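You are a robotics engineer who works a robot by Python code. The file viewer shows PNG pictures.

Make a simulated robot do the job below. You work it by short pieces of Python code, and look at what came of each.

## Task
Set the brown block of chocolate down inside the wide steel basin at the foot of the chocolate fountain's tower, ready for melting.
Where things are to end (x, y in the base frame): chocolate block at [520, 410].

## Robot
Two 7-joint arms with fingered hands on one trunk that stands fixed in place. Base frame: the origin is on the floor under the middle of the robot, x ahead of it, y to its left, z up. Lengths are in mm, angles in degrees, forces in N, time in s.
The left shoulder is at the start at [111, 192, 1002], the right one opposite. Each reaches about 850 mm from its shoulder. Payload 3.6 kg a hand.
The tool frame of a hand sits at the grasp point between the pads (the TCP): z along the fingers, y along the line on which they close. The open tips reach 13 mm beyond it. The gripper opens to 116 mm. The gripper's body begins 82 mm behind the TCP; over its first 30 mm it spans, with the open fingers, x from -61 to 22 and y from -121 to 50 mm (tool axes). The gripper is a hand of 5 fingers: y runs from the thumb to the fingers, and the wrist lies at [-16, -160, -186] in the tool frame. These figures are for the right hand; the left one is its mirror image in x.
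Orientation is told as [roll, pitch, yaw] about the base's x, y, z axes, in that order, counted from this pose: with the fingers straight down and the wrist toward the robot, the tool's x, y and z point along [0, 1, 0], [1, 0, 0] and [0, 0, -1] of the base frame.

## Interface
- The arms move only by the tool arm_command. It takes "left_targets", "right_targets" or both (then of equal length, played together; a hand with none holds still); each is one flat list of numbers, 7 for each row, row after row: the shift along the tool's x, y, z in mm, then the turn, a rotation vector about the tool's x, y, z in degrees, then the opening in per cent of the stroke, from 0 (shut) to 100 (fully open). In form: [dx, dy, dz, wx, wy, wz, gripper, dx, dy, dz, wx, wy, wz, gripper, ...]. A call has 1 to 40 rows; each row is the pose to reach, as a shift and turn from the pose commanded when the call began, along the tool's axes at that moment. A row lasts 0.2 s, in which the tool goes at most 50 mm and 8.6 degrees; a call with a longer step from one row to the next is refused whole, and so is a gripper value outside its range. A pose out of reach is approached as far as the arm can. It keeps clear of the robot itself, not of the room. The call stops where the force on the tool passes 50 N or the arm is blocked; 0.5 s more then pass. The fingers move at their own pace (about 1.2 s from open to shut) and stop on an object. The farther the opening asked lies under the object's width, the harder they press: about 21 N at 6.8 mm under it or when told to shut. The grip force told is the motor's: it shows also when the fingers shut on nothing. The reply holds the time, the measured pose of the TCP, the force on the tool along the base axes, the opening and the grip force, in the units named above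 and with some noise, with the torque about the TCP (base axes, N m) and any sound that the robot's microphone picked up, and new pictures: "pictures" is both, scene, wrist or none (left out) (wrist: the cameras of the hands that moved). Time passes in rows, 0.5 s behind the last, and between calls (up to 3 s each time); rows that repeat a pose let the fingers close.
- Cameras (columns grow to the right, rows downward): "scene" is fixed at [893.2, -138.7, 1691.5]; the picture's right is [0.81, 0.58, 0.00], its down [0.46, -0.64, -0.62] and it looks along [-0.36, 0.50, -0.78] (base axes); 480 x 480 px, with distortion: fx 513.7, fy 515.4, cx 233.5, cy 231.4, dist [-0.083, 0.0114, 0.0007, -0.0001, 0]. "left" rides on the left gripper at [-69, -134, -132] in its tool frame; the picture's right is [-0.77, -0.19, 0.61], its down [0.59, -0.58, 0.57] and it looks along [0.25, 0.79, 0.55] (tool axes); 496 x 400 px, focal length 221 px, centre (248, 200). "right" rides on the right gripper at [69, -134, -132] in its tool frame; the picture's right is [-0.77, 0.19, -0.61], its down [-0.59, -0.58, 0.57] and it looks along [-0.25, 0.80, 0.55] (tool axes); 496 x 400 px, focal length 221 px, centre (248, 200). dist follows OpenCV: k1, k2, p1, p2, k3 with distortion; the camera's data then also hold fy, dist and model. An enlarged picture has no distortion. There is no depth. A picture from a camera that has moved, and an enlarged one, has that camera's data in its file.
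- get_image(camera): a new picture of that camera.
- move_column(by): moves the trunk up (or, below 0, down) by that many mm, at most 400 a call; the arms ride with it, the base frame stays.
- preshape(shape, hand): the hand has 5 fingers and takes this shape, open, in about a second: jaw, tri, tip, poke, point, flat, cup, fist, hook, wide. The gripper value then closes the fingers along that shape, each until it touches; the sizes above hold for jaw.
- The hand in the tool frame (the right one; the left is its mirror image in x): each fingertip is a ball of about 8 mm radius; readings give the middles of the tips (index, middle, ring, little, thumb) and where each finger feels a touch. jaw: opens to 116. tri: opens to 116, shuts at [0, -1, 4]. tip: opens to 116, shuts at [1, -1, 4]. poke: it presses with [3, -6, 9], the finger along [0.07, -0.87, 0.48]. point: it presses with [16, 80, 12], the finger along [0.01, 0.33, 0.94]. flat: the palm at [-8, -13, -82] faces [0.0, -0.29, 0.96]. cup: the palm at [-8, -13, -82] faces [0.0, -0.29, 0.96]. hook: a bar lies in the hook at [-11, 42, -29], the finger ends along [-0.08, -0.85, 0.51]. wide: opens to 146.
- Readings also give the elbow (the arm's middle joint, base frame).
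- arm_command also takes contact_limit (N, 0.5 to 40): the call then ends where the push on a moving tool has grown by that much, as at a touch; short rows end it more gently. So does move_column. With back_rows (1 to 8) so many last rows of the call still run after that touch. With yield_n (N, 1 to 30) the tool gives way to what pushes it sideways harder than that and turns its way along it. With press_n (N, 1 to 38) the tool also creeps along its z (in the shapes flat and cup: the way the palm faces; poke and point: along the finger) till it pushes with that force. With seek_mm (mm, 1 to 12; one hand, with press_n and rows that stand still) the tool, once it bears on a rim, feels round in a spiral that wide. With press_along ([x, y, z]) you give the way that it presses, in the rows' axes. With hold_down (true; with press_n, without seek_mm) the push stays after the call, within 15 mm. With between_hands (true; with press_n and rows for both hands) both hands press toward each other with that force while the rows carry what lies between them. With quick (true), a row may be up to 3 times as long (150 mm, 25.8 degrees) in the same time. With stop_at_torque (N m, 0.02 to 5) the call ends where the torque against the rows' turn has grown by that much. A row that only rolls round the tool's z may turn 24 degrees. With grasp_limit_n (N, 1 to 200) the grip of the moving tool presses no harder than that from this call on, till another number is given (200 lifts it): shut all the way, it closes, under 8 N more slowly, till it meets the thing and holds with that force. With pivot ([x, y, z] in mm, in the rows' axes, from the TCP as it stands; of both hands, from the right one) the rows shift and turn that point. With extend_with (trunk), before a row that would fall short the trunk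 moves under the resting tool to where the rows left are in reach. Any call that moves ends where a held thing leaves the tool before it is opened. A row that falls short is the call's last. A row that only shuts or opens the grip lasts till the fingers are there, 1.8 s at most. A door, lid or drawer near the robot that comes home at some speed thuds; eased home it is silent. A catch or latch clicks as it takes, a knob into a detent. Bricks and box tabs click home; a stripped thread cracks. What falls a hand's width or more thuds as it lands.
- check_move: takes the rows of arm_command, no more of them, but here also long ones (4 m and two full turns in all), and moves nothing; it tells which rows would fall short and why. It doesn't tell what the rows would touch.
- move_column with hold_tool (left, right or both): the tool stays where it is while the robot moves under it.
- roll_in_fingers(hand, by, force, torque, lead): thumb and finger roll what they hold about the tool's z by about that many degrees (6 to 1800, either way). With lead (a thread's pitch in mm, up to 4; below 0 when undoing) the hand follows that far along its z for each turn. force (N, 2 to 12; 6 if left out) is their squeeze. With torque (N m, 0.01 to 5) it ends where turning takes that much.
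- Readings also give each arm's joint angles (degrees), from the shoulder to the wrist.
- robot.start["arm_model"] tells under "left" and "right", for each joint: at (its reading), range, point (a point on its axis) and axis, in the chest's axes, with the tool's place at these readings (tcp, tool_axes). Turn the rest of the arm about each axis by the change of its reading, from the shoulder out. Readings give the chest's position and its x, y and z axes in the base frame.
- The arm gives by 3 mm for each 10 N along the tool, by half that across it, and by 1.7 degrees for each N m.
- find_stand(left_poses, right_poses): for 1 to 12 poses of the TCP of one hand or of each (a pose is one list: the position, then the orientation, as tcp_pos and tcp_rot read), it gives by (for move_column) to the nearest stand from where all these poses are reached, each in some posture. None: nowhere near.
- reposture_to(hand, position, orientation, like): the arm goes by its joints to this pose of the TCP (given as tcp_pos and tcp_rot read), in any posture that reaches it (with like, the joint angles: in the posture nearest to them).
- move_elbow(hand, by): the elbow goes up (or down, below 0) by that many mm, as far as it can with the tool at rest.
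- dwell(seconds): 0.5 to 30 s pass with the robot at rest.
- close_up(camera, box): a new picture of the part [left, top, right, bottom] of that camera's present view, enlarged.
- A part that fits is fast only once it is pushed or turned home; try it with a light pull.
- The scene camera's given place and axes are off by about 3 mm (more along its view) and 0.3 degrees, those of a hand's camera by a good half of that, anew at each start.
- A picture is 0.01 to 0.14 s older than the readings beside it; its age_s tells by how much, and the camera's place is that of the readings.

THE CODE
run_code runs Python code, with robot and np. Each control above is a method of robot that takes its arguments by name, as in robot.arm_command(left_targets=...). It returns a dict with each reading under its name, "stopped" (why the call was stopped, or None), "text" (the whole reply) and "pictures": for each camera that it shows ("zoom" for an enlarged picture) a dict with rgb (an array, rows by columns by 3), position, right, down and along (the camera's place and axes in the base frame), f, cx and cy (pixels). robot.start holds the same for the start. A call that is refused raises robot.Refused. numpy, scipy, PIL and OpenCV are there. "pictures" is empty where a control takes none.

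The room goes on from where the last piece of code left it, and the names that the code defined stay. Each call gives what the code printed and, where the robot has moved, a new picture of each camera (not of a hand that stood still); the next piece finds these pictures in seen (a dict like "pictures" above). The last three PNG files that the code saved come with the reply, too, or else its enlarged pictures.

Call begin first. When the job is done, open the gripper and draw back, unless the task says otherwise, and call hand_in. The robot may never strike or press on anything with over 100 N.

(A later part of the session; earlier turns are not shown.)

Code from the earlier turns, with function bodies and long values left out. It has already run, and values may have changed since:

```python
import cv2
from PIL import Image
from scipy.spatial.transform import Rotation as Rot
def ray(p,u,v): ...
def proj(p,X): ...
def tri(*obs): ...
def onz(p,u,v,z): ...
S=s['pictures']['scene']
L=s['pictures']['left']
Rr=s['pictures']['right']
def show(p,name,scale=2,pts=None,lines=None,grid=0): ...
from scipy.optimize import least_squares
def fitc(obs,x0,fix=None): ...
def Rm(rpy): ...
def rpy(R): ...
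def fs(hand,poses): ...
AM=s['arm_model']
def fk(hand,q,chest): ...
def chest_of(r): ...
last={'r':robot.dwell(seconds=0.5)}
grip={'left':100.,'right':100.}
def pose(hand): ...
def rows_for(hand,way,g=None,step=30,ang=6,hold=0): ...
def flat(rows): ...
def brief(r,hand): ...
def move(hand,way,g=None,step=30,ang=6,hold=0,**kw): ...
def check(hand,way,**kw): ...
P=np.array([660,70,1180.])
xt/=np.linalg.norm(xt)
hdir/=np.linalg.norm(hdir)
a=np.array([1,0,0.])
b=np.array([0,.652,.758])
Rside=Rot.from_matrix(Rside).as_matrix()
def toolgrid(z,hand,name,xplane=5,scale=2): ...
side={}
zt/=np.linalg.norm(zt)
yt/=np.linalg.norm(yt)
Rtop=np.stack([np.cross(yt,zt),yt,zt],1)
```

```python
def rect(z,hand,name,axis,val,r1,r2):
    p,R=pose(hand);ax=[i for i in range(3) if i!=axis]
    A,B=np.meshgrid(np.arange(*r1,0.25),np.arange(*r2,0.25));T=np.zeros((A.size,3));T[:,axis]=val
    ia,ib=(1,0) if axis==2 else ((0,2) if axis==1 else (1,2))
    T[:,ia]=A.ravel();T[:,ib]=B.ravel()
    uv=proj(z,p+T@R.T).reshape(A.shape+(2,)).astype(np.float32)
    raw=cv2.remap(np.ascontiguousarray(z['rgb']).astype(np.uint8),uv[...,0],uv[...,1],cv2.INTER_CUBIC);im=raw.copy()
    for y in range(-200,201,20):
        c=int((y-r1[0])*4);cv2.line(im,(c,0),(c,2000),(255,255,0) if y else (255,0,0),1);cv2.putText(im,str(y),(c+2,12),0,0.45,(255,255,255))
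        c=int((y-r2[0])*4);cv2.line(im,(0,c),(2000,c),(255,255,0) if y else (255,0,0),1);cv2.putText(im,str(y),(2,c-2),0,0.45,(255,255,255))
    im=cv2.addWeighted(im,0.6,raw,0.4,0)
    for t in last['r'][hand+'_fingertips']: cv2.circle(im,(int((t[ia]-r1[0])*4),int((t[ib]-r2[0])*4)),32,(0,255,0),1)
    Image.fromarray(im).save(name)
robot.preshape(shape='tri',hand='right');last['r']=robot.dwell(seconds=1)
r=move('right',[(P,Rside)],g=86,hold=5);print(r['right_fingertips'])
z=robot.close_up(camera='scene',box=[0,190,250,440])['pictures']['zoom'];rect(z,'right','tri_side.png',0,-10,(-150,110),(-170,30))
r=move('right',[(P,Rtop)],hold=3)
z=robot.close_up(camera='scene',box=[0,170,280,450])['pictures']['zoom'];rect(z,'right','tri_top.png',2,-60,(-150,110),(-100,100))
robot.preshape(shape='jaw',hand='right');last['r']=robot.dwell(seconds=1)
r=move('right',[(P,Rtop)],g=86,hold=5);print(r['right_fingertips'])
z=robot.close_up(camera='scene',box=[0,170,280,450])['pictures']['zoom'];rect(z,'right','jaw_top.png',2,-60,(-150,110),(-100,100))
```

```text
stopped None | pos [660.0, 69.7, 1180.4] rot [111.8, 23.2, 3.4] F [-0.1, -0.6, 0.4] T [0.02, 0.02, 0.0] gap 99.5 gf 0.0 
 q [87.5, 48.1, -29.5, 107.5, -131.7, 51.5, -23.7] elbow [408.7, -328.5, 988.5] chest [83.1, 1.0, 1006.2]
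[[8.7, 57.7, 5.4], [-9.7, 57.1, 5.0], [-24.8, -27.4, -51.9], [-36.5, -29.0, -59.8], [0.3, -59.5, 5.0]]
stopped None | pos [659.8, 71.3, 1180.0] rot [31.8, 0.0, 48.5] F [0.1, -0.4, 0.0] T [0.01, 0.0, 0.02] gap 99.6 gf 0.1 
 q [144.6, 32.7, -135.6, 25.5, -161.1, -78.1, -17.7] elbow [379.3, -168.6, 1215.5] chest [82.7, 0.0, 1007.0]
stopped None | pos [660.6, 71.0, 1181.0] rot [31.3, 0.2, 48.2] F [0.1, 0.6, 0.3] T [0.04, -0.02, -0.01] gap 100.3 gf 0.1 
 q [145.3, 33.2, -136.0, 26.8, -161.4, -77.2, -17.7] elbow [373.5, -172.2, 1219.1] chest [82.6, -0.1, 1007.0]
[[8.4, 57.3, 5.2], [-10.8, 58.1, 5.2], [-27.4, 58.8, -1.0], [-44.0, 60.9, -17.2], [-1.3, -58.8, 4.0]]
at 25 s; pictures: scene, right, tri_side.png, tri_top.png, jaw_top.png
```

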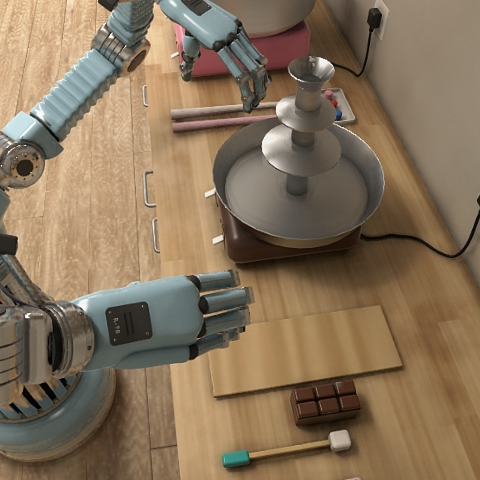

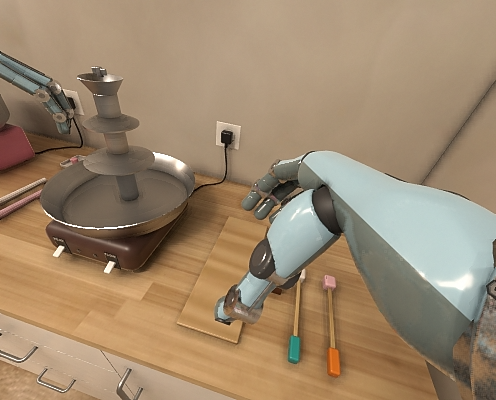

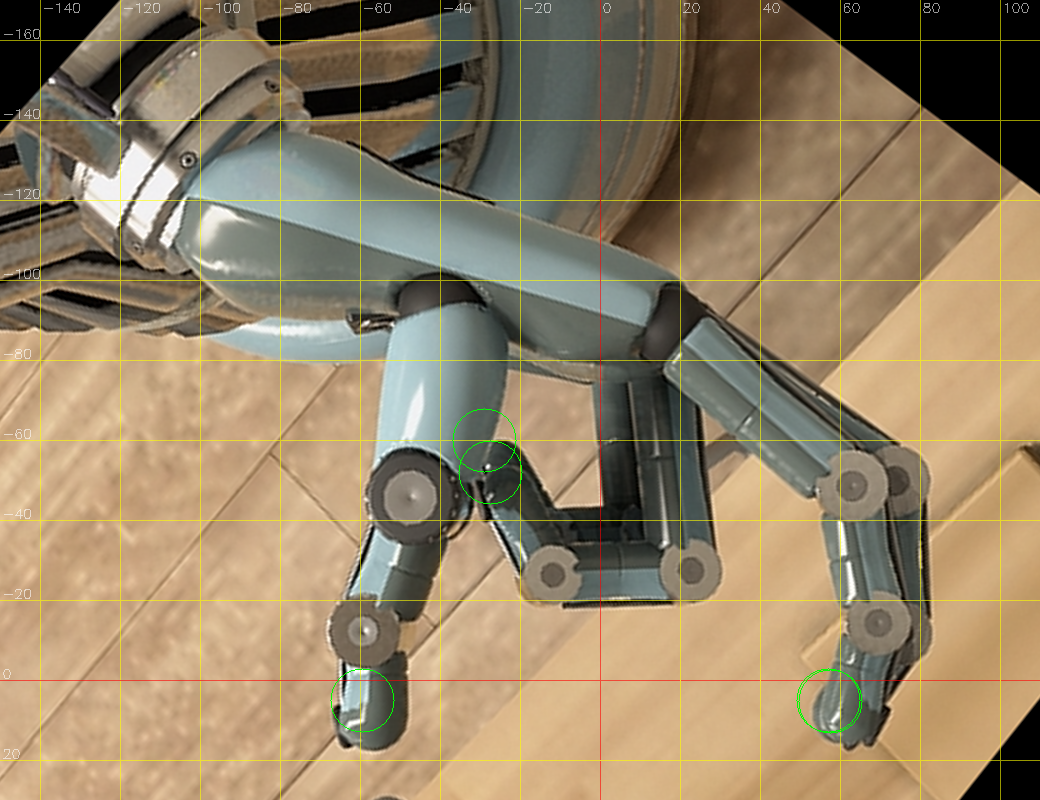

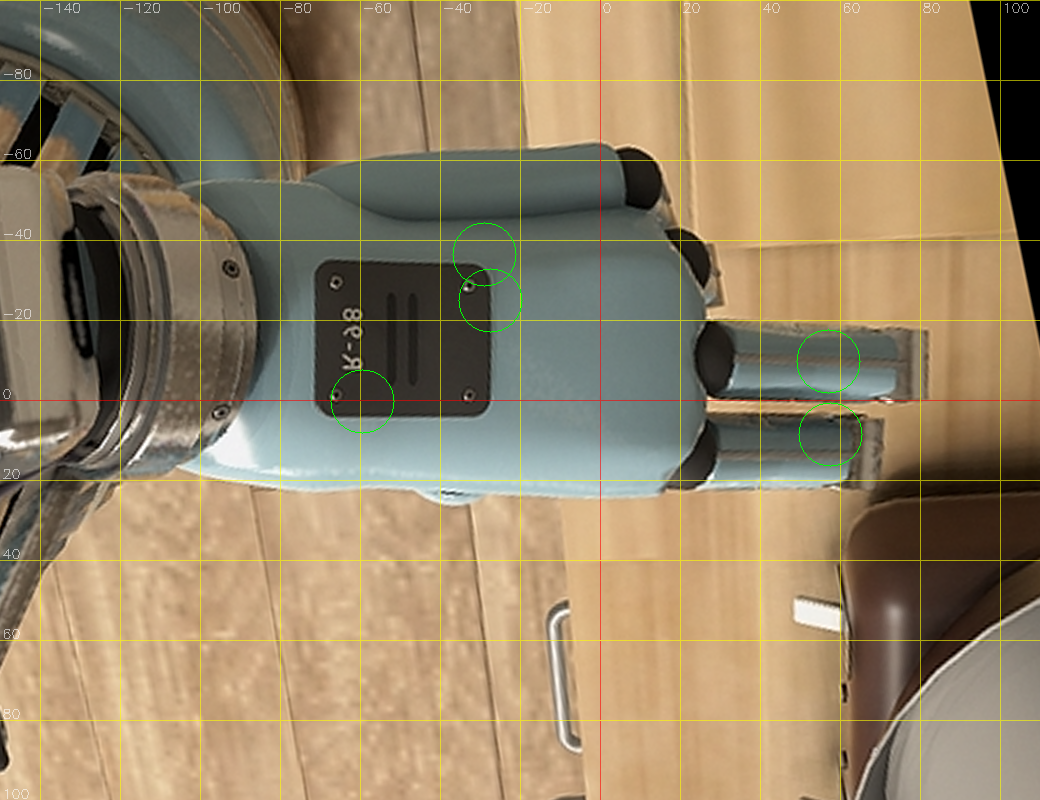

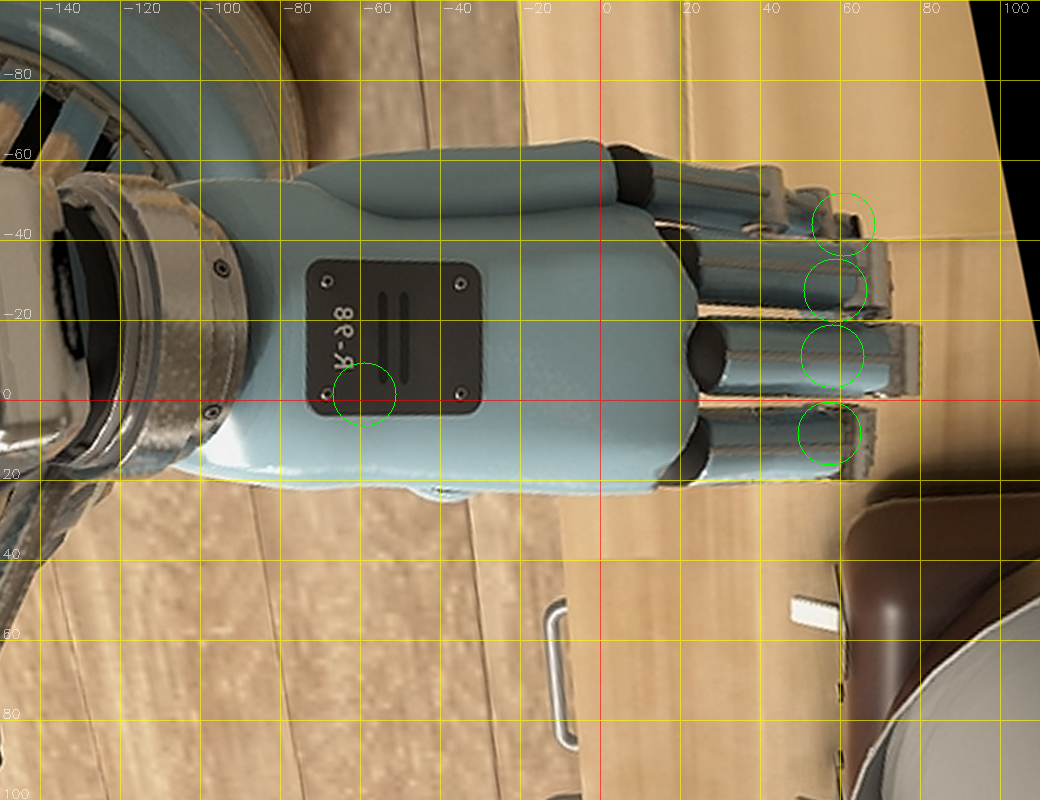

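```python
zf=robot.close_up(camera='right',box=[20,55,220,275])['pictures']['zoom']
def circ(c,r,z): 
    t=np.linspace(0,2*np.pi,73);return np.stack([c[0]+r*np.cos(t),c[1]+r*np.sin(t),np.full(73,z)],1)
C=np.array([595.,480.])
rings=[circ(C,159,1017.4),circ(C,138,971.7),circ(C,71,1075.4),circ(C,50.4,1155.7),circ(C,35,1237)]
show(zf,'a.png',2,lines=rings);show(zf,'b.png',2)
```

```text
at 25 s; pictures: a.png, b.png
```

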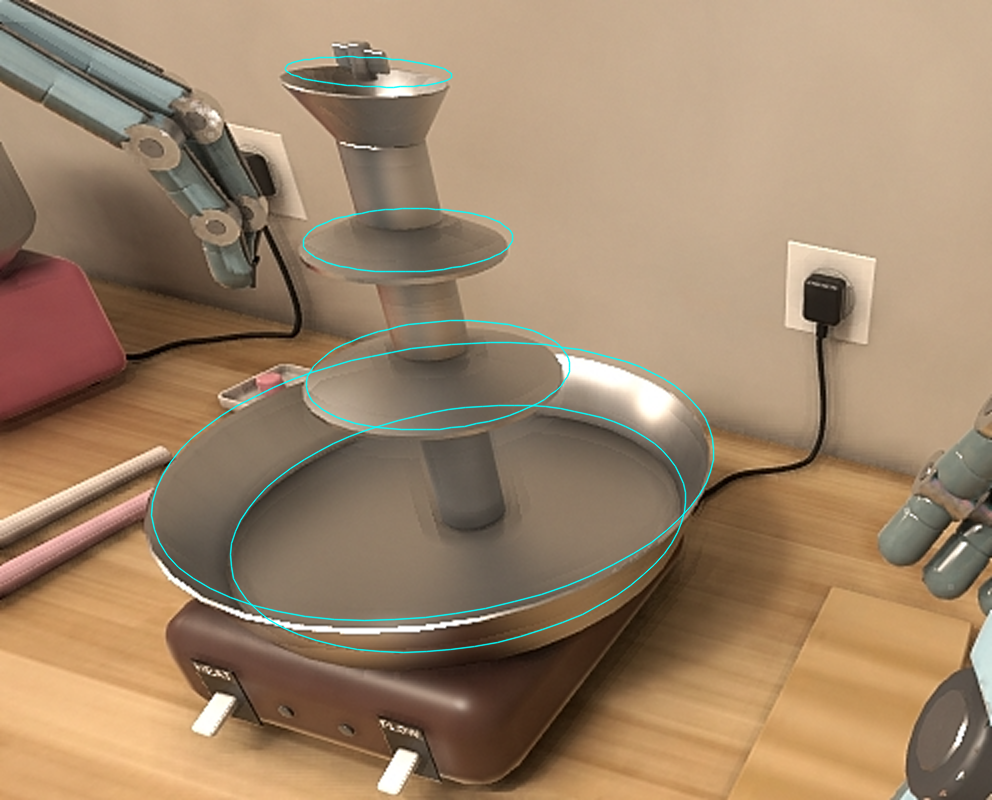

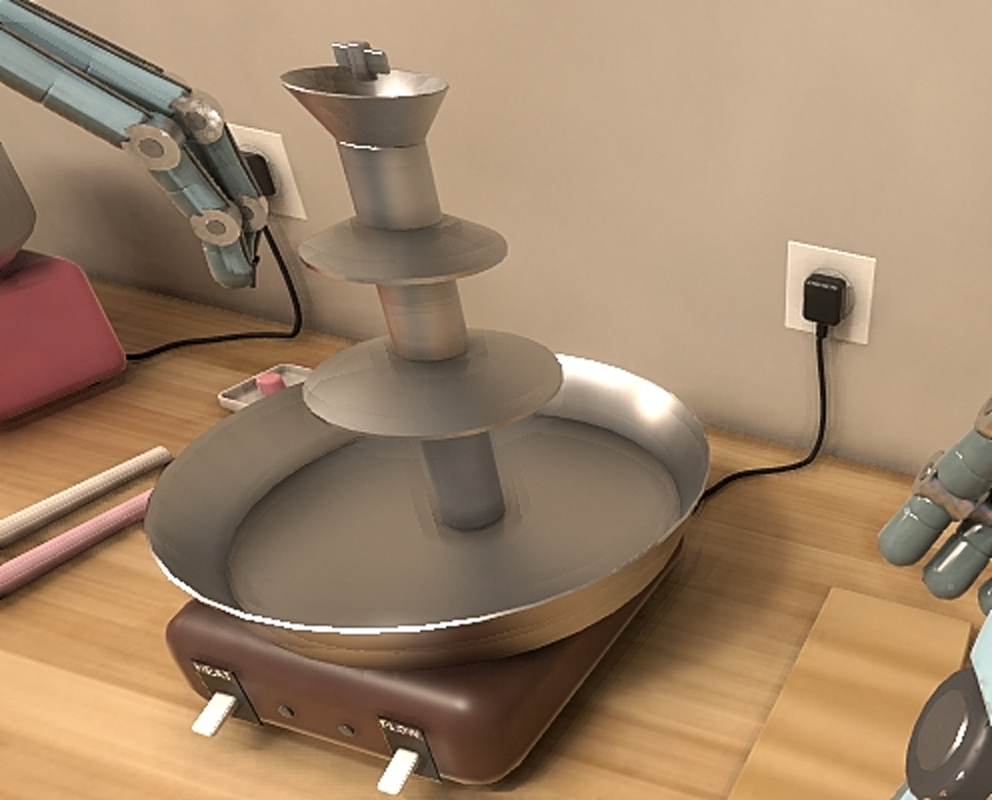

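```python
def chain(pts,n=5):
    out=[]
    for a,b in zip(pts[:-1],pts[1:]):
        for t in np.linspace(0,1,n): out.append(np.array(a)*(1-t)+np.array(b)*t)
    return out
def handS(shape,gap,hand='left'):
    u=(gap-45)/(116-45);I=lambda a,b:np.array(a)*(1-u)+np.array(b)*u
    sp=[];nm=[]
    def add(n,pts,k=6): c=chain(pts,k);sp.extend(c);nm.extend([n]*len(c))
    add('thumb',[(10,-40,-92,14),I((4,-28,-47,12),(4,-52,-48,12)),I((1,-25,-12,9.5),(1,-65,-16,9.5)),I((0,-30,5,9),(0,-67,4,9))])
    add('index',[(13,17,-88,10),I((12,53,-43,10),(12,60,-51,10)),I((10,48,-10,9.5),(10,70,-17,9.5)),I((9,30,5,8.5),(9,66,5,8.5))])
    add('middle',[(-11,24,-89,10),I((-10,63,-43,10),(-10,72,-53,10)),I((-10,52,-9,9.5),(-10,76,-16,9.5)),I((-10,30,4,8.5),(-10,66,4,8.5))])
    if shape=='jaw':
        add('ring',[(-32,17,-86,9),I((-30,55,-42,9.5),(-30,63,-52,9.5)),I((-28,48,-12,9),(-28,72,-18,9)),I((-28,31,0,8),(-28,67,0,8))])
        add('little',[(-52,6,-78,9),I((-49,36,-48,8),(-49,37,-51,8)),I((-46,40,-28,7.5),(-46,52,-32,7.5)),I((-44,34,-17,7.5),(-44,66,-20,7.5))])
    else:
        add('ring',[(-32,17,-86,9),(-30,21,-29,10),(-28,-13,-28,9),(-25,-27,-52,8)])
        add('little',[(-52,6,-78,9),(-47,6,-37,9),(-42,-16,-37,8),(-37,-29,-60,8)])
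    add('palmL',[(-51,2,-82,10),(-48,-45,-95,11),(-40,-85,-110,14)],8)
    add('palmI',[(11,12,-90,12),(9,-40,-103,13),(3,-88,-116,19)],8)
    add('palmM',[(-20,15,-90,13),(-20,-88,-115,22)],8)
    add('wrist',[(-17,-108,-130,36),(-16,-160,-186,52)],4)
    add('cam',[(69,-134,-132,25),(20,-130,-140,20)],4)
    sp=np.array(sp,float)
    if hand=='left': sp[:,0]*=-1
    return sp,nm
ZF=970.
prof={'floor':[(0,ZF),(138,ZF)],'wall':[(138,ZF),(158,ZF+46)],'out':[(161,ZF+46),(141,ZF-5)],'tower':[(21,ZF),(21,1245)],'tier1':[(72,ZF+101),(72,ZF+104),(20,ZF+124)],'tier2':[(51,1150),(51,1153),(20,1168)],'crown':[(21,1208),(36,1235)]}
def clear(sp,p,R,skip=('floor',)):
    X=p+sp[:,:3]@R.T;q=np.stack([np.hypot(X[:,0]-C[0],X[:,1]-C[1]),X[:,2]],1);out={}
    for k,l in prof.items():
        if k in skip: continue
        d=np.full(len(q),1e9)
        for a,b in zip(l[:-1],l[1:]):
            a=np.array(a,float);b=np.array(b,float);t=np.clip((q-a)@(b-a)/((b-a)@(b-a)),0,1)
            d=np.minimum(d,np.linalg.norm(q-a-t[:,None]*(b-a),axis=1))
        d=d-sp[:,3];out[k]=(d.min(),int(d.argmin()))
    return out
er=np.array([520,410.])-C;er/=np.linalg.norm(er);print(np.degrees(np.arctan2(*er[::-1])))
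for name,shape,gap,yaw0,rolls,pitches in [('B1','jaw',108,-47,[10,15,20,25,30,35],[0]),('B2','tri',108,133,[5,0,-5,-10,-15,-20],[0]),('A','jaw',52,43,[0,25,40],[0,-15,-25]),('Atri','tri',52,43,[0,-25,-40],[0,-15,-25])]:
    sp,nm=handS(shape,gap)
    for ro in rolls:
      for pi in pitches:
        best=None
        for rr in (np.arange(92,110,2) if name[0]=='B' else [102,105]):
          for dy in [-6,-3,0,3,6]:
            p=np.r_[C+er*rr,ZF+27];c=clear(sp,p,Rm([ro,pi,yaw0+dy]));m=min(v[0] for v in c.values())
            if best is None or m>best[0]: best=(round(m,1),rr,dy,{k:(round(v[0],1),nm[v[1]]) for k,v in c.items() if v[0]<25})
        print(name,ro,pi,best)
```

```text
-136.97493401088198
B1 10 0 (np.float64(-5.5), np.int64(108), -6, {'wall': (np.float64(0.9), 'index'), 'out': (np.float64(4.8), 'index'), 'tier1': (np.float64(-5.5), 'little')})
B1 15 0 (np.float64(0.4), np.int64(108), -6, {'wall': (np.float64(0.4), 'index'), 'out': (np.float64(3.6), 'index'), 'tier1': (np.float64(0.8), 'little')})
B1 20 0 (np.float64(3.9), np.int64(108), 0, {'wall': (np.float64(3.9), 'index'), 'out': (np.float64(7.2), 'index'), 'tier1': (np.float64(5.0), 'little')})
B1 25 0 (np.float64(7.7), np.int64(108), 6, {'wall': (np.float64(7.7), 'index'), 'out': (np.float64(10.9), 'index'), 'tier1': (np.float64(8.3), 'little')})
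B1 30 0 (np.float64(8.7), np.int64(102), 6, {'wall': (np.float64(10.0), 'index'), 'out': (np.float64(12.7), 'index'), 'tier1': (np.float64(8.7), 'little')})
B1 35 0 (np.float64(9.5), np.int64(98), 6, {'wall': (np.float64(9.5), 'index'), 'out': (np.float64(12.2), 'index'), 'tier1': (np.float64(10.9), 'little')})
B2 5 0 (np.float64(7.6), np.int64(108), -3, {'wall': (np.float64(7.6), 'middle'), 'out': (np.float64(11.5), 'middle'), 'tier1': (np.float64(8.4), 'index')})
B2 0 0 (np.float64(10.4), np.int64(104), -3, {'wall': (np.float64(10.4), 'little'), 'out': (np.float64(11.7), 'little'), 'tier1': (np.float64(11.5), 'index')})
B2 -5 0 (np.float64(10.9), np.int64(92), 6, {'wall': (np.float64(11.8), 'little'), 'out': (np.float64(14.1), 'little'), 'tier1': (np.float64(10.9), 'thumb')})
B2 -10 0 (np.float64(7.6), np.int64(92), -6, {'wall': (np.float64(7.6), 'little'), 'out': (np.float64(10.1), 'little'), 'tier1': (np.float64(12.6), 'index')})
B2 -15 0 (np.float64(3.4), np.int64(92), -6, {'wall': (np.float64(3.4), 'little'), 'out': (np.float64(6.2), 'little'), 'tier1': (np.float64(19.1), 'index')})
B2 -20 0 (np.float64(-0.3), np.int64(92), -6, {'wall': (np.float64(-0.3), 'little'), 'out': (np.float64(2.4), 'little')})
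A 0 0 (np.float64(-6.0), 105, 3, {'wall': (np.float64(-0.8), 'thumb'), 'out': (np.float64(3.1), 'thumb'), 'tower': (np.float64(12.8), 'middle'), 'tier1': (np.float64(-6.0), 'index')})
A 0 -15 (np.float64(-4.5), 105, 6, {'wall': (np.float64(-1.9), 'thumb'), 'out': (np.float64(2.3), 'thumb'), 'tier1': (np.float64(-4.5), 'middle')})
A 0 -25 (np.float64(-2.6), 105, 6, {'wall': (np.float64(-1.4), 'thumb'), 'out': (np.float64(1.5), 'thumb'), 'tier1': (np.float64(-2.6), 'middle')})
A 25 0 (np.float64(-7.0), 102, -3, {'wall': (np.float64(2.2), 'thumb'), 'out': (np.float64(6.1), 'thumb'), 'tower': (np.float64(9.8), 'middle'), 'tier1': (np.float64(-7.0), 'ring')})
A 25 -15 (np.float64(-4.8), 105, 0, {'wall': (np.float64(-1.9), 'thumb'), 'out': (np.float64(2.3), 'thumb'), 'tower': (np.float64(24.4), 'middle'), 'tier1': (np.float64(-4.8), 'ring')})
A 25 -25 (np.float64(-3.7), 105, 0, {'wall': (np.float64(-3.7), 'thumb'), 'out': (np.float64(-1.3), 'thumb'), 'tier1': (np.float64(-3.7), 'middle')})
A 40 0 (np.float64(-5.3), 105, -3, {'wall': (np.float64(-0.2), 'thumb'), 'out': (np.float64(3.6), 'thumb'), 'tower': (np.float64(17.2), 'middle'), 'tier1': (np.float64(-5.3), 'little')})
A 40 -15 (np.float64(-3.2), 105, -6, {'wall': (np.float64(-1.6), 'thumb'), 'out': (np.float64(0.3), 'thumb'), 'tier1': (np.float64(-3.2), 'ring')})
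A 40 -25 (np.float64(-6.1), 102, 3, {'wall': (np.float64(-5.5), 'thumb'), 'out': (np.float64(-4.2), 'thumb'), 'tier1': (np.float64(-6.1), 'ring')})
Atri 0 0 (np.float64(-6.0), 105, 3, {'wall': (np.float64(-0.8), 'thumb'), 'out': (np.float64(3.1), 'thumb'), 'tower': (np.float64(12.8), 'middle'), 'tier1': (np.float64(-6.0), 'index')})
Atri 0 -15 (np.float64(-4.5), 105, 6, {'wall': (np.float64(-1.9), 'thumb'), 'out': (np.float64(2.3), 'thumb'), 'tier1': (np.float64(-4.5), 'middle')})
Atri 0 -25 (np.float64(-2.6), 105, 6, {'wall': (np.float64(-1.4), 'thumb'), 'out': (np.float64(1.5), 'thumb'), 'tier1': (np.float64(-2.6), 'middle')})
Atri -25 0 (np.float64(-1.9), 105, 6, {'wall': (np.float64(-0.3), 'thumb'), 'out': (np.float64(3.5), 'thumb'), 'tower': (np.float64(23.0), 'index'), 'tier1': (np.float64(-1.9), 'index')})
Atri -25 -15 (np.float64(1.1), 102, 6, {'wall': (np.float64(1.1), 'thumb'), 'out': (np.float64(3.4), 'little'), 'tower': (np.float64(25.0), 'middle'), 'tier1': (np.float64(1.1), 'index')})
Atri -25 -25 (np.float64(-0.8), 102, -6, {'wall': (np.float64(-0.8), 'little'), 'out': (np.float64(1.9), 'little'), 'tower': (np.float64(23.6), 'middle'), 'tier1': (np.float64(0.7), 'index')})
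Atri -40 0 (np.float64(2.4), 102, 0, {'wall': (np.float64(2.4), 'thumb'), 'out': (np.float64(6.1), 'little'), 'tower': (np.float64(18.6), 'middle'), 'tier1': (np.float64(3.8), 'index')})
Atri -40 -15 (np.float64(-0.4), 102, -6, {'wall': (np.float64(-0.4), 'palmL'), 'out': (np.float64(-0.3), 'palmL'), 'tower': (np.float64(18.7), 'middle'), 'tier1': (np.float64(3.6), 'index')})
Atri -40 -25 (np.float64(-5.7), 102, -3, {'wall': (np.float64(-5.7), 'little'), 'out': (np.float64(-5.2), 'palmL'), 'tower': (np.float64(23.2), 'middle'), 'tier1': (np.float64(3.9), 'index')})
at 25 s; pictures: none, as the robot has not moved
```

```python
print('wall corner',onz(Rr,207,122,880),'counter end',onz(Rr,262,248,880),onz(L,297,103,880),onz(L,478,36,880))
check('right',[((480,-230,1180),[0,0,20])])
for ro in [-20,-25,-30,-35]: print('pickB',ro,fs('left',[[843,176,905,ro,0,45]]),fs('left',[[843,176,905,ro,0,45],[843,176,990,ro,0,45]]))
for ro in [15,25,35]: print('pickA',ro,fs('left',[[830,163,905,ro,0,-45]]))
for yaw in [20,0,-20,-45]: print('mid',yaw,[fs('left',[[698,179,911,ro,0,yaw]]) for ro in (-25,30)])
```

```text
wall corner [1256.9  137.8  880. ] counter end [ 867.  -212.6  880. ] [1299.5  170.1  880. ] [ 892.1 -205.2  880. ]
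12 right hand would fall short: row 3, 4, 5, 6, 7, 8, 9, 10, 11, 12 (row 3: joint 3, 5 at its end (1 is at the shoulder); short by 18.0 mm and 2.0 degrees; another posture of the arm reaches the last pose; with extend_with the robot looks for a place from which the rows are in reach)
right fingertips at the last pose, as now bent (base frame): [[530.0, -205.0, 1173.0], [537.0, -221.0, 1173.0], [544.0, -237.0, 1178.0], [551.0, -252.0, 1195.0], [423.0, -252.0, 1174.0]]
pickB -20 by: -100.0 by: None
pickB -25 by: -100.0 by: None
pickB -30 by: -100.0 by: -100.0
pickB -35 by: -100.0 by: -100.0
pickA 15 by: None
pickA 25 by: -100.0
pickA 35 by: -100.0
mid 20 ['by: 0.0', 'by: -100.0']
mid 0 ['by: 0.0', 'by: 0.0']
mid -20 ['by: -100.0', 'by: 0.0']
mid -45 ['by: -100.0', 'by: 0.0']
at 25 s; pictures: scene
```

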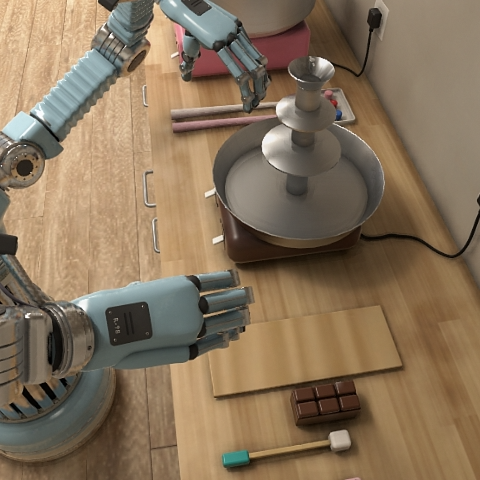

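```python
def ik(hand,p,R,chest,q0,w=0.02):
    rng=np.array(AM[hand]['range']);q0=np.clip(np.array(q0,float),rng[:,0]+1.01,rng[:,1]-1.01)
    def res(q):
        pp,RR,_=fk(hand,q,chest)
        return np.r_[pp-p,200*Rot.from_matrix(R.T@RR).as_rotvec(),w*(q-q0)]
    f=least_squares(res,q0,bounds=(rng[:,0]+1,rng[:,1]-1),max_nfev=60)
    return f.x.round(1),round(float(np.linalg.norm(f.fun[:6])),1),fk(hand,f.x,chest)[2].round()
ch=chest_of(last['r'])
for pp,rr in [((480,-260,1180),[0,0,20]),((480,-260,1180),[40,-10,20]),((520,-230,1200),[30,0,45])]:
    q,e,pts=ik('right',np.array(pp,float),Rm(rr),ch,[87,48,-29,107,-131,51,-23]);print(q,e,pts[3],pts[5])
    q,e,pts=ik('right',np.array(pp,float),Rm(rr),ch,last['r']['right_joint angles']);print('  cur',q,e,pts[3],pts[5])
for pp,rr in [((843,176,905),[-30,0,45]),((830,163,905),[30,0,-45]),((698,179,911),[-30,0,0]),((698,179,911),[30,0,0]),((520,410,997),[30,0,-42])]:
    q,e,pts=ik('left',np.array(pp,float),Rm(rr),ch,last['r']['left_joint angles']);print(pp,rr,q,e,pts[3],pts[5])
```

```text
[  97.6   83.9   -6.6   99.9  -84.4  110.7 -154.6] 0.0 [ 278. -445. 1107.] [ 335. -330. 1366.]
  cur [ 142.2   60.9 -146.     3.  -163.  -114.   -35.6] 161.1 [ 342. -326. 1203.] [ 513. -473. 1384.]
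[  72.7   66.1   32.4   97.2  -81.6  108.1 -138.3] 0.0 [ 319. -433.  996.] [ 355. -446. 1282.]
  cur [ 161.3   90.6 -146.    63.4 -163.   -83.9  -30. ] 106.5 [ 220. -436. 1188.] [ 494. -511. 1244.]
[ 101.9   68.1   -5.4   63.4  -71.8  114.  -167.7] 0.0 [ 345. -395. 1099.] [ 483. -419. 1353.]
  cur [ 151.8   65.4 -146.    30.5 -163.  -109.3  -31.1] 45.7 [ 307. -340. 1230.] [ 546. -439. 1359.]
(843, 176, 905) [-30, 0, 45] [ 81.4  30.  -19.2  66.8   7.6 -81.6  80.2] 0.0 [420. 249. 928.] [ 654.  139. 1058.]
(830, 163, 905) [30, 0, -45] [ 81.5  39.5 -19.2  63.7  50.3 -65.  -36.7] 0.0 [412. 296. 948.] [ 661.  220. 1074.]
(698, 179, 911) [-30, 0, 0] [ 58.3  51.7  -5.   99.5  57.3 -75.8  44.8] 0.0 [332. 389. 889.] [ 538.  286. 1064.]
(698, 179, 911) [30, 0, 0] [-65.  146.   89.4 102.2  50.1 -68.4  54.7] 41.7 [ 319.  376. 1112.] [ 503.  155. 1079.]
(520, 410, 997) [30, 0, -42] [ 20.2  76.5  44.6 109.4  88.9 -85.3 -36.2] 0.0 [164. 495. 946.] [ 348.  458. 1166.]
at 25 s; pictures: none, as the robot has not moved
```

```python
try:
    r=robot.reposture_to(hand='right',position=[500,-240,1180],orientation=[50,-10,15],like=[75,60,20,100,-90,95,-120]);last['r']=r;brief(r,'right')
except robot.Refused as e: print('refused',e)
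for ro in [-15,-25,-30]:
    check('left',[((470,300,1190),[0,0,0]),((680,180,1120),[ro,0,20]),((820,176,1010),[ro,0,45]),((843,176,960),None),((843,176,905),None)],step=45,ang=8)
```

```text
refused it found no way there; nothing moved
17 left hand would fall short: row 9, 10, 11, 12, 13, 14, 15, 16, 17 (row 9: joint 2 at its end (1 is at the shoulder); short by 8.0 mm and 1.0 degrees; another posture of the arm reaches the last pose; with extend_with the robot looks for a place from which the rows are in reach)
left fingertips at the last pose, as now bent (base frame): [[896.0, 214.0, 904.0], [883.0, 227.0, 899.0], [870.0, 241.0, 899.0], [855.0, 255.0, 914.0], [795.0, 127.0, 902.0]]
17 left hand would fall short: row 10, 11, 12, 13, 14, 15, 16, 17 (row 10: joint 2 at its end (1 is at the shoulder); short by 7.0 mm and 1.0 degrees; another posture of the arm reaches the last pose; with extend_with the robot looks for a place from which the rows are in reach)
left fingertips at the last pose, as now bent (base frame): [[896.0, 214.0, 905.0], [884.0, 226.0, 897.0], [871.0, 240.0, 894.0], [855.0, 256.0, 906.0], [796.0, 126.0, 902.0]]
17 left hand would fall short: row 11, 12, 13, 14, 15, 16, 17 (row 11: joint 2 at its end (1 is at the shoulder); short by 30.0 mm and 4.0 degrees; another posture of the arm reaches the last pose; with extend_with the robot looks for a place from which the rows are in reach)
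left fingertips at the last pose, as now bent (base frame): [[896.0, 214.0, 906.0], [885.0, 226.0, 897.0], [872.0, 239.0, 892.0], [855.0, 256.0, 901.0], [796.0, 126.0, 903.0]]
at 25 s; pictures: scene
```

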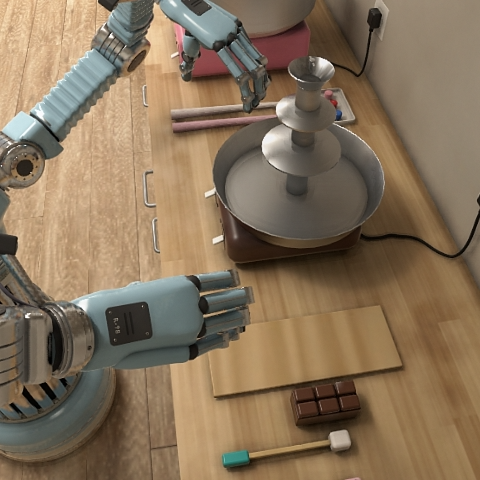

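```python
check('right',[(P,Rside),((500,-240,1180),[90,0,0])])
check('right',[((600,-60,1180),Rside),((500,-240,1180),[90,0,0])])
check('right',[((640,-100,1180),[60,0,30]),((520,-300,1180),[60,0,0])])
```

```text
29 every row is in reach
right fingertips at the last pose, as now bent (base frame): [[556.0, -237.0, 1186.0], [557.0, -237.0, 1168.0], [558.0, -242.0, 1151.0], [560.0, -259.0, 1134.0], [440.0, -238.0, 1178.0]]
24 every row is in reach
right fingertips at the last pose, as now bent (base frame): [[556.0, -237.0, 1186.0], [557.0, -237.0, 1168.0], [558.0, -242.0, 1151.0], [560.0, -259.0, 1134.0], [440.0, -238.0, 1178.0]]
14 right hand would fall short: row 8, 9, 10, 11, 12, 13, 14 (row 8: joint 3, 5 at its end (1 is at the shoulder); short by 7.0 mm and 1.0 degrees; another posture of the arm reaches the last pose; with extend_with the robot looks for a place from which the rows are in reach)
right fingertips at the last pose, as now bent (base frame): [[576.0, -294.0, 1183.0], [577.0, -303.0, 1167.0], [578.0, -315.0, 1155.0], [580.0, -339.0, 1149.0], [460.0, -298.0, 1176.0]]
at 25 s; pictures: scene
```

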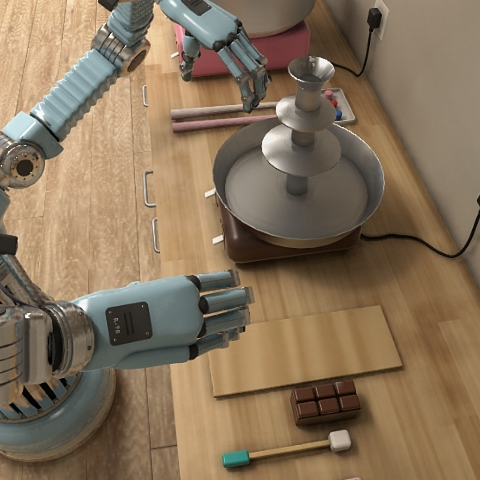

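```python
r=move('right',[(P,Rside),((520,-240,1180),[90,0,0])],g=100,hold=2)
print(fk('right',r['right_joint angles'],chest_of(r))[2].round())
```

```text
stopped None | pos [519.5, -240.9, 1178.8] rot [89.9, -0.2, -0.1] F [0.2, -0.5, 0.5] T [-0.01, 0.03, 0.03] gap 115.7 gf 0.0 
 q [130.4, 125.6, -97.3, 116.9, -11.2, 27.1, -148.8] elbow [88.6, -491.2, 1084.0] chest [81.0, 0.7, 1008.0]
[[ 100. -124. 1003.]
 [ 123. -183. 1029.]
 [ 104. -273. 1043.]
 [  85. -489. 1085.]
 [ 177. -488. 1115.]
 [ 357. -428. 1162.]
 [ 398. -391. 1162.]]
at 32 s; pictures: scene, right
```

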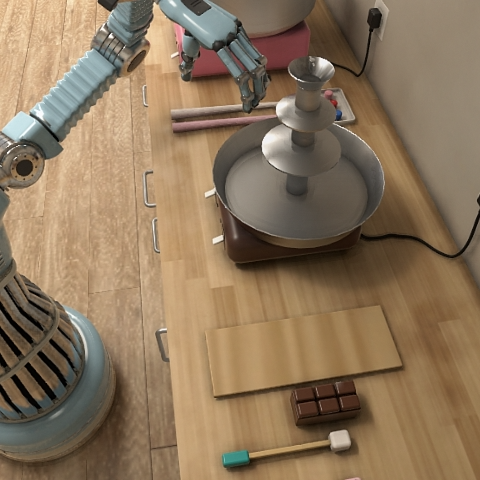

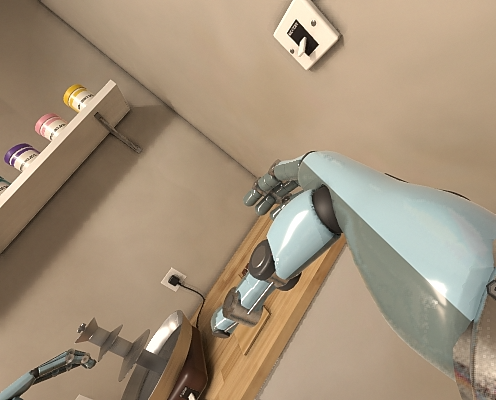

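```python
def ikz(hand,p,R,chest,q0,ez):
    rng=np.array(AM[hand]['range']);q0=np.clip(np.array(q0,float),rng[:,0]+1.01,rng[:,1]-1.01)
    def res(q):
        pp,RR,pts=fk(hand,q,chest)
        return np.r_[pp-p,200*Rot.from_matrix(R.T@RR).as_rotvec(),0.3*(pts[3][2]-ez),0.002*(q-q0)]
    f=least_squares(res,q0,bounds=(rng[:,0]+1,rng[:,1]-1),max_nfev=80)
    return f.x.round(0),round(float(np.linalg.norm(f.fun[:6])),1),fk(hand,f.x,chest)[2].round()
ch=chest_of(last['r'])
for pp,rr in [((843,176,905),[-25,0,45]),((843,176,905),[-15,0,45]),((843,176,970),[-25,0,45]),((698,179,911),[-25,0,0]),((698,179,911),[30,0,0]),((698,179,911),[30,0,-20]),((600,280,1080),[30,0,-30]),((520,410,997),[30,0,-42])]:
    print(pp,rr);q=[80,45,-19,67,40,-80,40]
    for ez in [950,1000,1050,1100,1150]:
        q,e,pts=ikz('left',np.array(pp,float),Rm(rr),ch,q,ez);print('   ',q,e,pts[3],pts[4],pts[5])
```

```text
(843, 176, 905) [-25, 0, 45]
    [ 86.  30. -24.  61.  10. -83.  79.] 0.0 [425. 244. 950.] [514. 217. 976.] [ 664.  129. 1067.]
    [ 93.  41. -50.  62.  30. -78.  93.] 0.0 [ 424.  277. 1000.] [ 513.  244. 1017.] [ 664.  129. 1067.]
    [104.  46. -74.  62.  46. -70. 102.] 0.0 [ 421.  285. 1050.] [ 511.  251. 1057.] [ 664.  129. 1067.]
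    [116.  47. -99.  62.  61. -61. 110.] 0.0 [ 415.  274. 1100.] [ 506.  241. 1097.] [ 664.  129. 1067.]
    [ 129.   41. -129.   62.   81.  -46.  116.] 0.0 [ 408.  235. 1150.] [ 500.  210. 1137.] [ 664.  129. 1067.]
(843, 176, 905) [-15, 0, 45]
    [ 91.   9.  15.  50. -30. -81.  53.] 0.2 [428. 144. 951.] [520. 131. 976.] [ 684.  108. 1081.]
    [107.  -7.  74.  50. -78. -61.  38.] 0.0 [ 411.   59. 1000.] [ 506.   58. 1017.] [ 685.  108. 1081.]
    [ 119.   -7.  106.   50. -104.  -48.   38.] 0.0 [ 404.   45. 1050.] [ 500.   46. 1060.] [ 685.  108. 1081.]
    [ 129.   -1.  136.   50. -137.  -37.   48.] 0.0 [ 401.   56. 1100.] [ 497.   56. 1103.] [ 685.  108. 1081.]
    [ 133.    2.  146.   51. -149.  -33.   52.] 2.9 [ 398.   63. 1118.] [ 495.   63. 1118.] [ 682.  110. 1082.]
(843, 176, 970) [-25, 0, 45]
    [ 91.  11.  16.  58. -24. -84.  54.] 1.5 [431. 154. 958.] [518. 144. 999.] [ 662.  129. 1130.]
    [ 94.  33. -28.  57.  16. -85.  78.] 0.0 [ 433.  242. 1000.] [ 520.  217. 1033.] [ 664.  129. 1132.]
    [103.  43. -56.  58.  39. -79.  90.] 0.0 [ 425.  271. 1050.] [ 514.  241. 1074.] [ 664.  129. 1132.]
    [114.  47. -82.  58.  57. -70.  99.] 0.0 [ 415.  274. 1100.] [ 506.  243. 1115.] [ 664.  129. 1132.]
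    [ 127.   46. -111.   58.   76.  -58.  105.] 0.0 [ 403.  254. 1150.] [ 496.  227. 1156.] [ 664.  129. 1132.]
(698, 179, 911) [-25, 0, 0]
    [ 65.  64. -22. 100.  63. -66.  52.] 0.0 [322. 422. 950.] [405. 388. 986.] [ 538.  272. 1073.]
    [ 73.  74. -39. 101.  69. -56.  57.] 0.0 [ 312.  438. 1000.] [ 397.  400. 1023.] [ 538.  272. 1073.]
    [ 86.  80. -60. 101.  74. -45.  62.] 0.0 [ 304.  441. 1050.] [ 392.  402. 1060.] [ 538.  272. 1073.]
    [106.  83. -87. 102.  77. -35.  66.] 0.0 [ 299.  434. 1100.] [ 388.  396. 1096.] [ 538.  272. 1073.]
    [ 128.   81. -117.  101.   81.  -24.   70.] 0.0 [ 297.  414. 1150.] [ 387.  382. 1132.] [ 538.  272. 1073.]
(698, 179, 911) [30, 0, 0]
    [  80.   45.  -36.  100.   22. -105.   28.] 0.0 [401. 319. 950.] [463. 256. 989.] [ 538.  100. 1080.]
    [ 89.  53. -50. 101.  33. -99.  39.] 0.0 [ 397.  340. 1000.] [ 460.  271. 1025.] [ 538.  100. 1080.]
    [ 99.  58. -66. 101.  42. -93.  47.] 0.0 [ 391.  348. 1050.] [ 456.  277. 1062.] [ 538.  100. 1080.]
    [111.  61. -83. 101.  49. -85.  55.] 0.0 [ 384.  344. 1100.] [ 450.  274. 1098.] [ 538.  100. 1080.]
    [ 125.   60. -103.  101.   56.  -76.   62.] 0.0 [ 373.  328. 1150.] [ 443.  262. 1135.] [ 538.  100. 1080.]
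(698, 179, 911) [30, 0, -20]
    [ 74.  54. -32. 107.  35. -88.  16.] 0.0 [370. 370. 950.] [436. 311. 990.] [ 520.  159. 1080.]
    [ 83.  63. -46. 107.  42. -81.  25.] 0.0 [ 363.  389. 1000.] [ 431.  325. 1026.] [ 520.  159. 1080.]
    [ 94.  69. -63. 108.  47. -73.  33.] 0.0 [ 356.  395. 1050.] [ 426.  330. 1062.] [ 520.  159. 1080.]
    [109.  72. -83. 108.  50. -65.  40.] 0.0 [ 348.  391. 1100.] [ 420.  326. 1098.] [ 520.  159. 1080.]
    [ 125.   71. -105.  108.   53.  -56.   48.] 0.0 [ 340.  375. 1150.] [ 414.  315. 1134.] [ 520.  159. 1080.]
(600, 280, 1080) [30, 0, -30]
    [  77.   55.   10.  110.   52. -114.  -15.] 3.9 [365. 383. 975.] [ 399.  365. 1063.] [ 420.  294. 1245.]
    [  77.   64.    3.  109.   61. -107.   -9.] 0.0 [ 340.  414. 1000.] [ 381.  387. 1083.] [ 422.  292. 1249.]
    [ 79.  81. -12. 109.  73. -90.  -2.] 0.0 [ 287.  452. 1050.] [ 343.  415. 1120.] [ 422.  292. 1249.]
    [ 91.  93. -34. 110.  81. -76.   1.] 0.0 [ 244.  464. 1100.] [ 311.  424. 1156.] [ 422.  292. 1249.]
    [134.  99. -87. 111.  87. -64.   3.] 0.0 [ 208.  459. 1150.] [ 286.  420. 1191.] [ 422.  292. 1249.]
(520, 410, 997) [30, 0, -42]
    [ 19.  77.  44. 109.  89. -84. -36.] 0.0 [160. 497. 950.] [ 227.  503. 1020.] [ 348.  458. 1166.]
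    [ -1.  86.  52. 108.  98. -70. -37.] 0.0 [ 116.  506. 1000.] [ 195.  510. 1056.] [ 348.  458. 1166.]
    [-28.  92.  68. 107. 106. -58. -40.] 0.0 [  87.  503. 1050.] [ 174.  507. 1092.] [ 348.  458. 1166.]
    [-63.  94.  93. 107. 114. -47. -45.] 0.0 [  68.  491. 1100.] [ 161.  500. 1127.] [ 348.  458. 1166.]
    [-65.  94.  95. 107. 115. -47. -45.] 1.4 [  69.  491. 1103.] [ 162.  499. 1130.] [ 350.  458. 1168.]
at 32 s; pictures: none, as the robot has not moved
```

```python
r=robot.move_elbow(hand='left',by=-60);last['r']=r;brief(r,'left')
check('left',[((450,330,1180),[0,0,0]),((520,250,1150),[-10,0,5])])
check('left',[((450,330,1180),[0,0,0]),((520,250,1150),[-10,0,5]),((680,180,1080),[-25,0,20]),((820,176,990),[-25,0,45]),((843,176,960),None),((843,176,905),None)],step=45,ang=8)
```

```text
stopped None | pos [453.2, 416.4, 1176.1] rot [0.1, 0.0, 0.2] F [0.2, -0.3, -0.4] T [-0.01, 0.0, 0.0] gap 116.0 gf 0.1 
 q [64.0, 100.8, 20.3, 90.7, 91.3, -109.4, 16.6] elbow [186.7, 484.3, 1097.6] chest [82.7, 0.9, 1007.1]
7 every row is in reach
left fingertips at the last pose, as now bent (base frame): [[585.0, 246.0, 1147.0], [583.0, 265.0, 1144.0], [582.0, 283.0, 1145.0], [580.0, 303.0, 1162.0], [452.0, 244.0, 1146.0]]
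17 left hand would fall short: row 12, 13, 14, 15, 16, 17 (row 12: joint 2 at its end (1 is at the shoulder); short by 35.0 mm and 5.0 degrees; another posture of the arm reaches the last pose; with extend_with the robot looks for a place from which the rows are in reach)
left fingertips at the last pose, as now bent (base frame): [[895.0, 214.0, 905.0], [883.0, 226.0, 897.0], [870.0, 239.0, 893.0], [854.0, 256.0, 905.0], [795.0, 127.0, 902.0]]
at 33 s; pictures: scene
```

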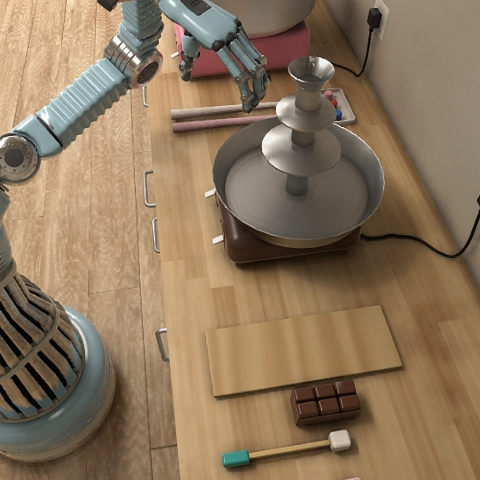

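```python
r=move('left',[((450,330,1180),[0,0,0]),((520,250,1150),[-10,0,5])],hold=2)
ch=chest_of(r);p,R=pose('left');q=r['left_joint angles']
for ez in [1120,1100,1080,1050,1020]:
    q,e,pts=ikz('left',p,R,ch,q,ez);print('   ',q,e,pts[3])
```

```text
stopped None | pos [522.1, 252.0, 1150.1] rot [-10.0, -0.1, 5.0] F [0.2, 0.5, 1.1] T [0.03, -0.04, 0.03] gap 116.0 gf 0.0 
 q [30.8, 133.7, 18.7, 102.6, 118.6, -63.8, 43.4] elbow [120.8, 415.9, 1225.3] chest [81.7, 0.3, 1008.3]
    [-65. 124. 135. 102.  89. -92.  51.] 0.2 [ 216.  448. 1137.]
    [-65. 124. 135. 102.  89. -92.  51.] 0.5 [ 215.  449. 1137.]
    [-65. 124. 134. 102.  89. -92.  51.] 0.8 [ 215.  449. 1137.]
    [-65. 124. 134. 102.  89. -92.  51.] 1.3 [ 214.  449. 1137.]
    [-65. 124. 134. 102.  89. -92.  51.] 1.7 [ 213.  450. 1137.]
at 35 s; pictures: scene, left
```

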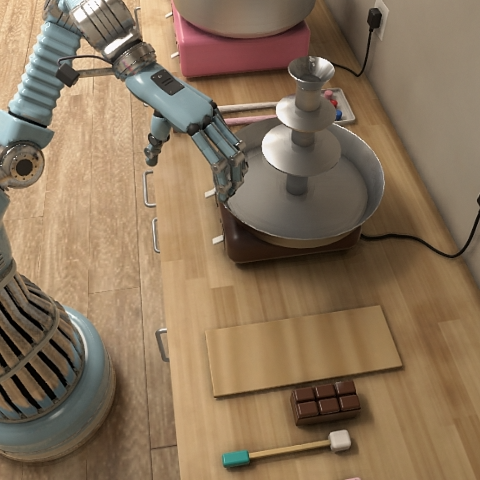

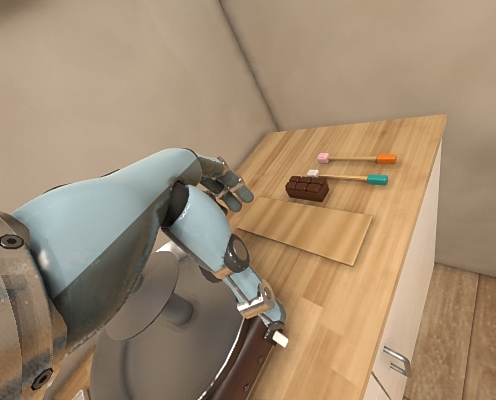

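```python
zb_l=robot.close_up(camera='left',box=[270,145,350,225])['pictures']['zoom']
q0=np.array(last['r']['left_joint angles'])
for pp,rr,ez in [((560,170,1150),[-10,0,5],1150),((600,150,1140),[-15,0,10],1150),((600,150,1140),[-15,0,10],1120)]:
    q1,e,pts=ikz('left',np.array(pp,float),Rm(rr),ch,[110,85,-70,100,80,-70,55],ez);print(q1,e,pts[3])
    for t in np.linspace(0,1,6):
        p,R,pts=fk('left',q0*(1-t)+q1*t,ch);sp,nm=handS('jaw',116)
        print('   ',p.round(),rpy(R).round(),pts[3].round(),round(min(v[0] for v in clear(sp,p,R).values())))
```

```text
[117.  79. -44. 106.  84. -98.  63.] 0.0 [ 303.  410. 1150.]
    [ 521.  251. 1150.] [-10.   0.   5.] [ 120.  413. 1225.] 118
    [ 513.  305. 1149.] [-17.  -0.  10.] [ 118.  453. 1176.] 61
    [ 522.  316. 1132.] [-22.   2.  11.] [ 148.  476. 1132.] 46
    [ 541.  288. 1120.] [-22.   4.   9.] [ 200.  476. 1109.] 66
    [ 557.  233. 1125.] [-18.   4.   7.] [ 258.  453. 1114.] 102
    [ 561.  168. 1149.] [-10.  -0.   5.] [ 304.  410. 1149.] 167
[118.  75. -50. 102.  79. -94.  70.] 0.0 [ 320.  395. 1150.]
    [ 521.  251. 1150.] [-10.   0.   5.] [ 120.  413. 1225.] 118
    [ 521.  312. 1147.] [-19.  -0.  12.] [ 121.  455. 1172.] 50
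    [ 539.  325. 1126.] [-25.   2.  14.] [ 155.  478. 1126.] 30
    [ 568.  292. 1110.] [-26.   5.  13.] [ 213.  474. 1103.] 52
    [ 593.  227. 1114.] [-23.   5.  11.] [ 275.  445. 1111.] 94
    [ 603.  152. 1139.] [-15.  -0.  10.] [ 321.  394. 1150.] 168
[ 109.   69.  -34.  102.   73. -103.   68.] 0.0 [ 349.  382. 1120.]
    [ 521.  251. 1150.] [-10.   0.   5.] [ 120.  413. 1225.] 118
    [ 519.  311. 1147.] [-18.  -0.  11.] [ 125.  457. 1169.] 52
    [ 536.  326. 1126.] [-23.   2.  14.] [ 164.  479. 1118.] 31
    [ 564.  296. 1111.] [-25.   4.  13.] [ 226.  474. 1089.] 51
    [ 590.  232. 1116.] [-22.   4.  11.] [ 293.  441. 1090.] 93
    [ 597.  151. 1144.] [-15.  -0.  10.] [ 348.  383. 1121.] 171
at 35 s; pictures: 125_zoom.png
```

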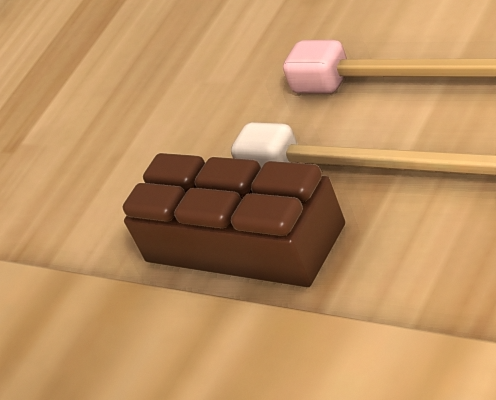

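```python
check('left',[((530,130,1150),[-10,0,0])])
check('left',[((520,170,1150),[-10,0,0])])
```

```text
5 every row is in reach
left fingertips at the last pose, as now bent (base frame): [[592.0, 118.0, 1147.0], [592.0, 137.0, 1144.0], [592.0, 156.0, 1145.0], [592.0, 175.0, 1162.0], [459.0, 128.0, 1147.0]]
3 every row is in reach
left fingertips at the last pose, as now bent (base frame): [[582.0, 158.0, 1147.0], [582.0, 177.0, 1144.0], [582.0, 196.0, 1145.0], [582.0, 215.0, 1162.0], [449.0, 168.0, 1146.0]]
at 35 s; pictures: scene
```

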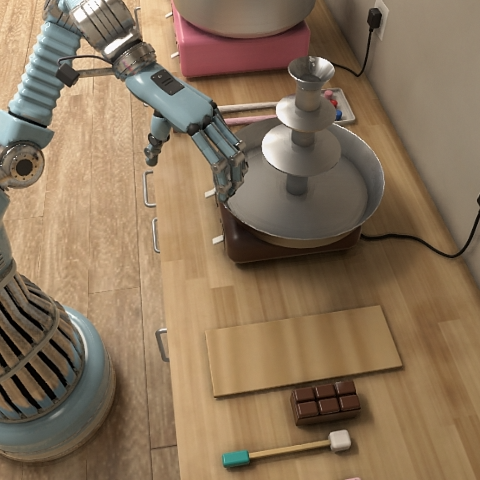

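```python
r=move('left',[((520,140,1150),[-10,0,0])],hold=2)
ch=chest_of(r);q0=np.array(r['left_joint angles'])
tgt=((560,110,1150),[-10,0,0])
q1,e,pts=ikz('left',np.array(tgt[0],float),Rm(tgt[1]),ch,[110,85,-70,100,80,-70,55],1170);print(q1,e,pts[3])
for t in np.linspace(0,1,6):
    p,R,pts=fk('left',q0*(1-t)+q1*t,ch);sp,nm=handS('jaw',116)
    print('   ',p.round(),rpy(R).round(),pts[3].round(),round(min(v[0] for v in clear(sp,p,R).values())))
```

```text
stopped None | pos [518.0, 137.8, 1151.5] rot [-10.2, 0.2, -0.3] F [0.1, -0.9, 0.4] T [0.0, -0.01, -0.01] gap 116.0 gf 0.1 
 q [13.6, 140.6, 41.5, 104.0, 118.6, -62.1, 54.3] elbow [149.0, 375.6, 1249.1] chest [82.1, -1.7, 1009.3]
[124.  74. -52. 106.  86. -94.  66.] 0.0 [ 317.  384. 1170.]
    [ 518.  137. 1152.] [-10.   0.  -0.] [ 152.  373. 1253.] 193
    [ 511.  247. 1183.] [-19.  -4.  11.] [ 120.  432. 1202.] 123
    [ 517.  294. 1166.] [-27.  -1.  14.] [ 140.  470. 1143.] 68
    [ 542.  268. 1140.] [-30.   2.  10.] [ 200.  475. 1108.] 82
    [ 562.  193. 1133.] [-24.   4.   4.] [ 271.  444. 1117.] 129
    [ 559.  106. 1149.] [-10.   0.  -1.] [ 318.  383. 1171.] 215
at 36 s; pictures: scene, left
```

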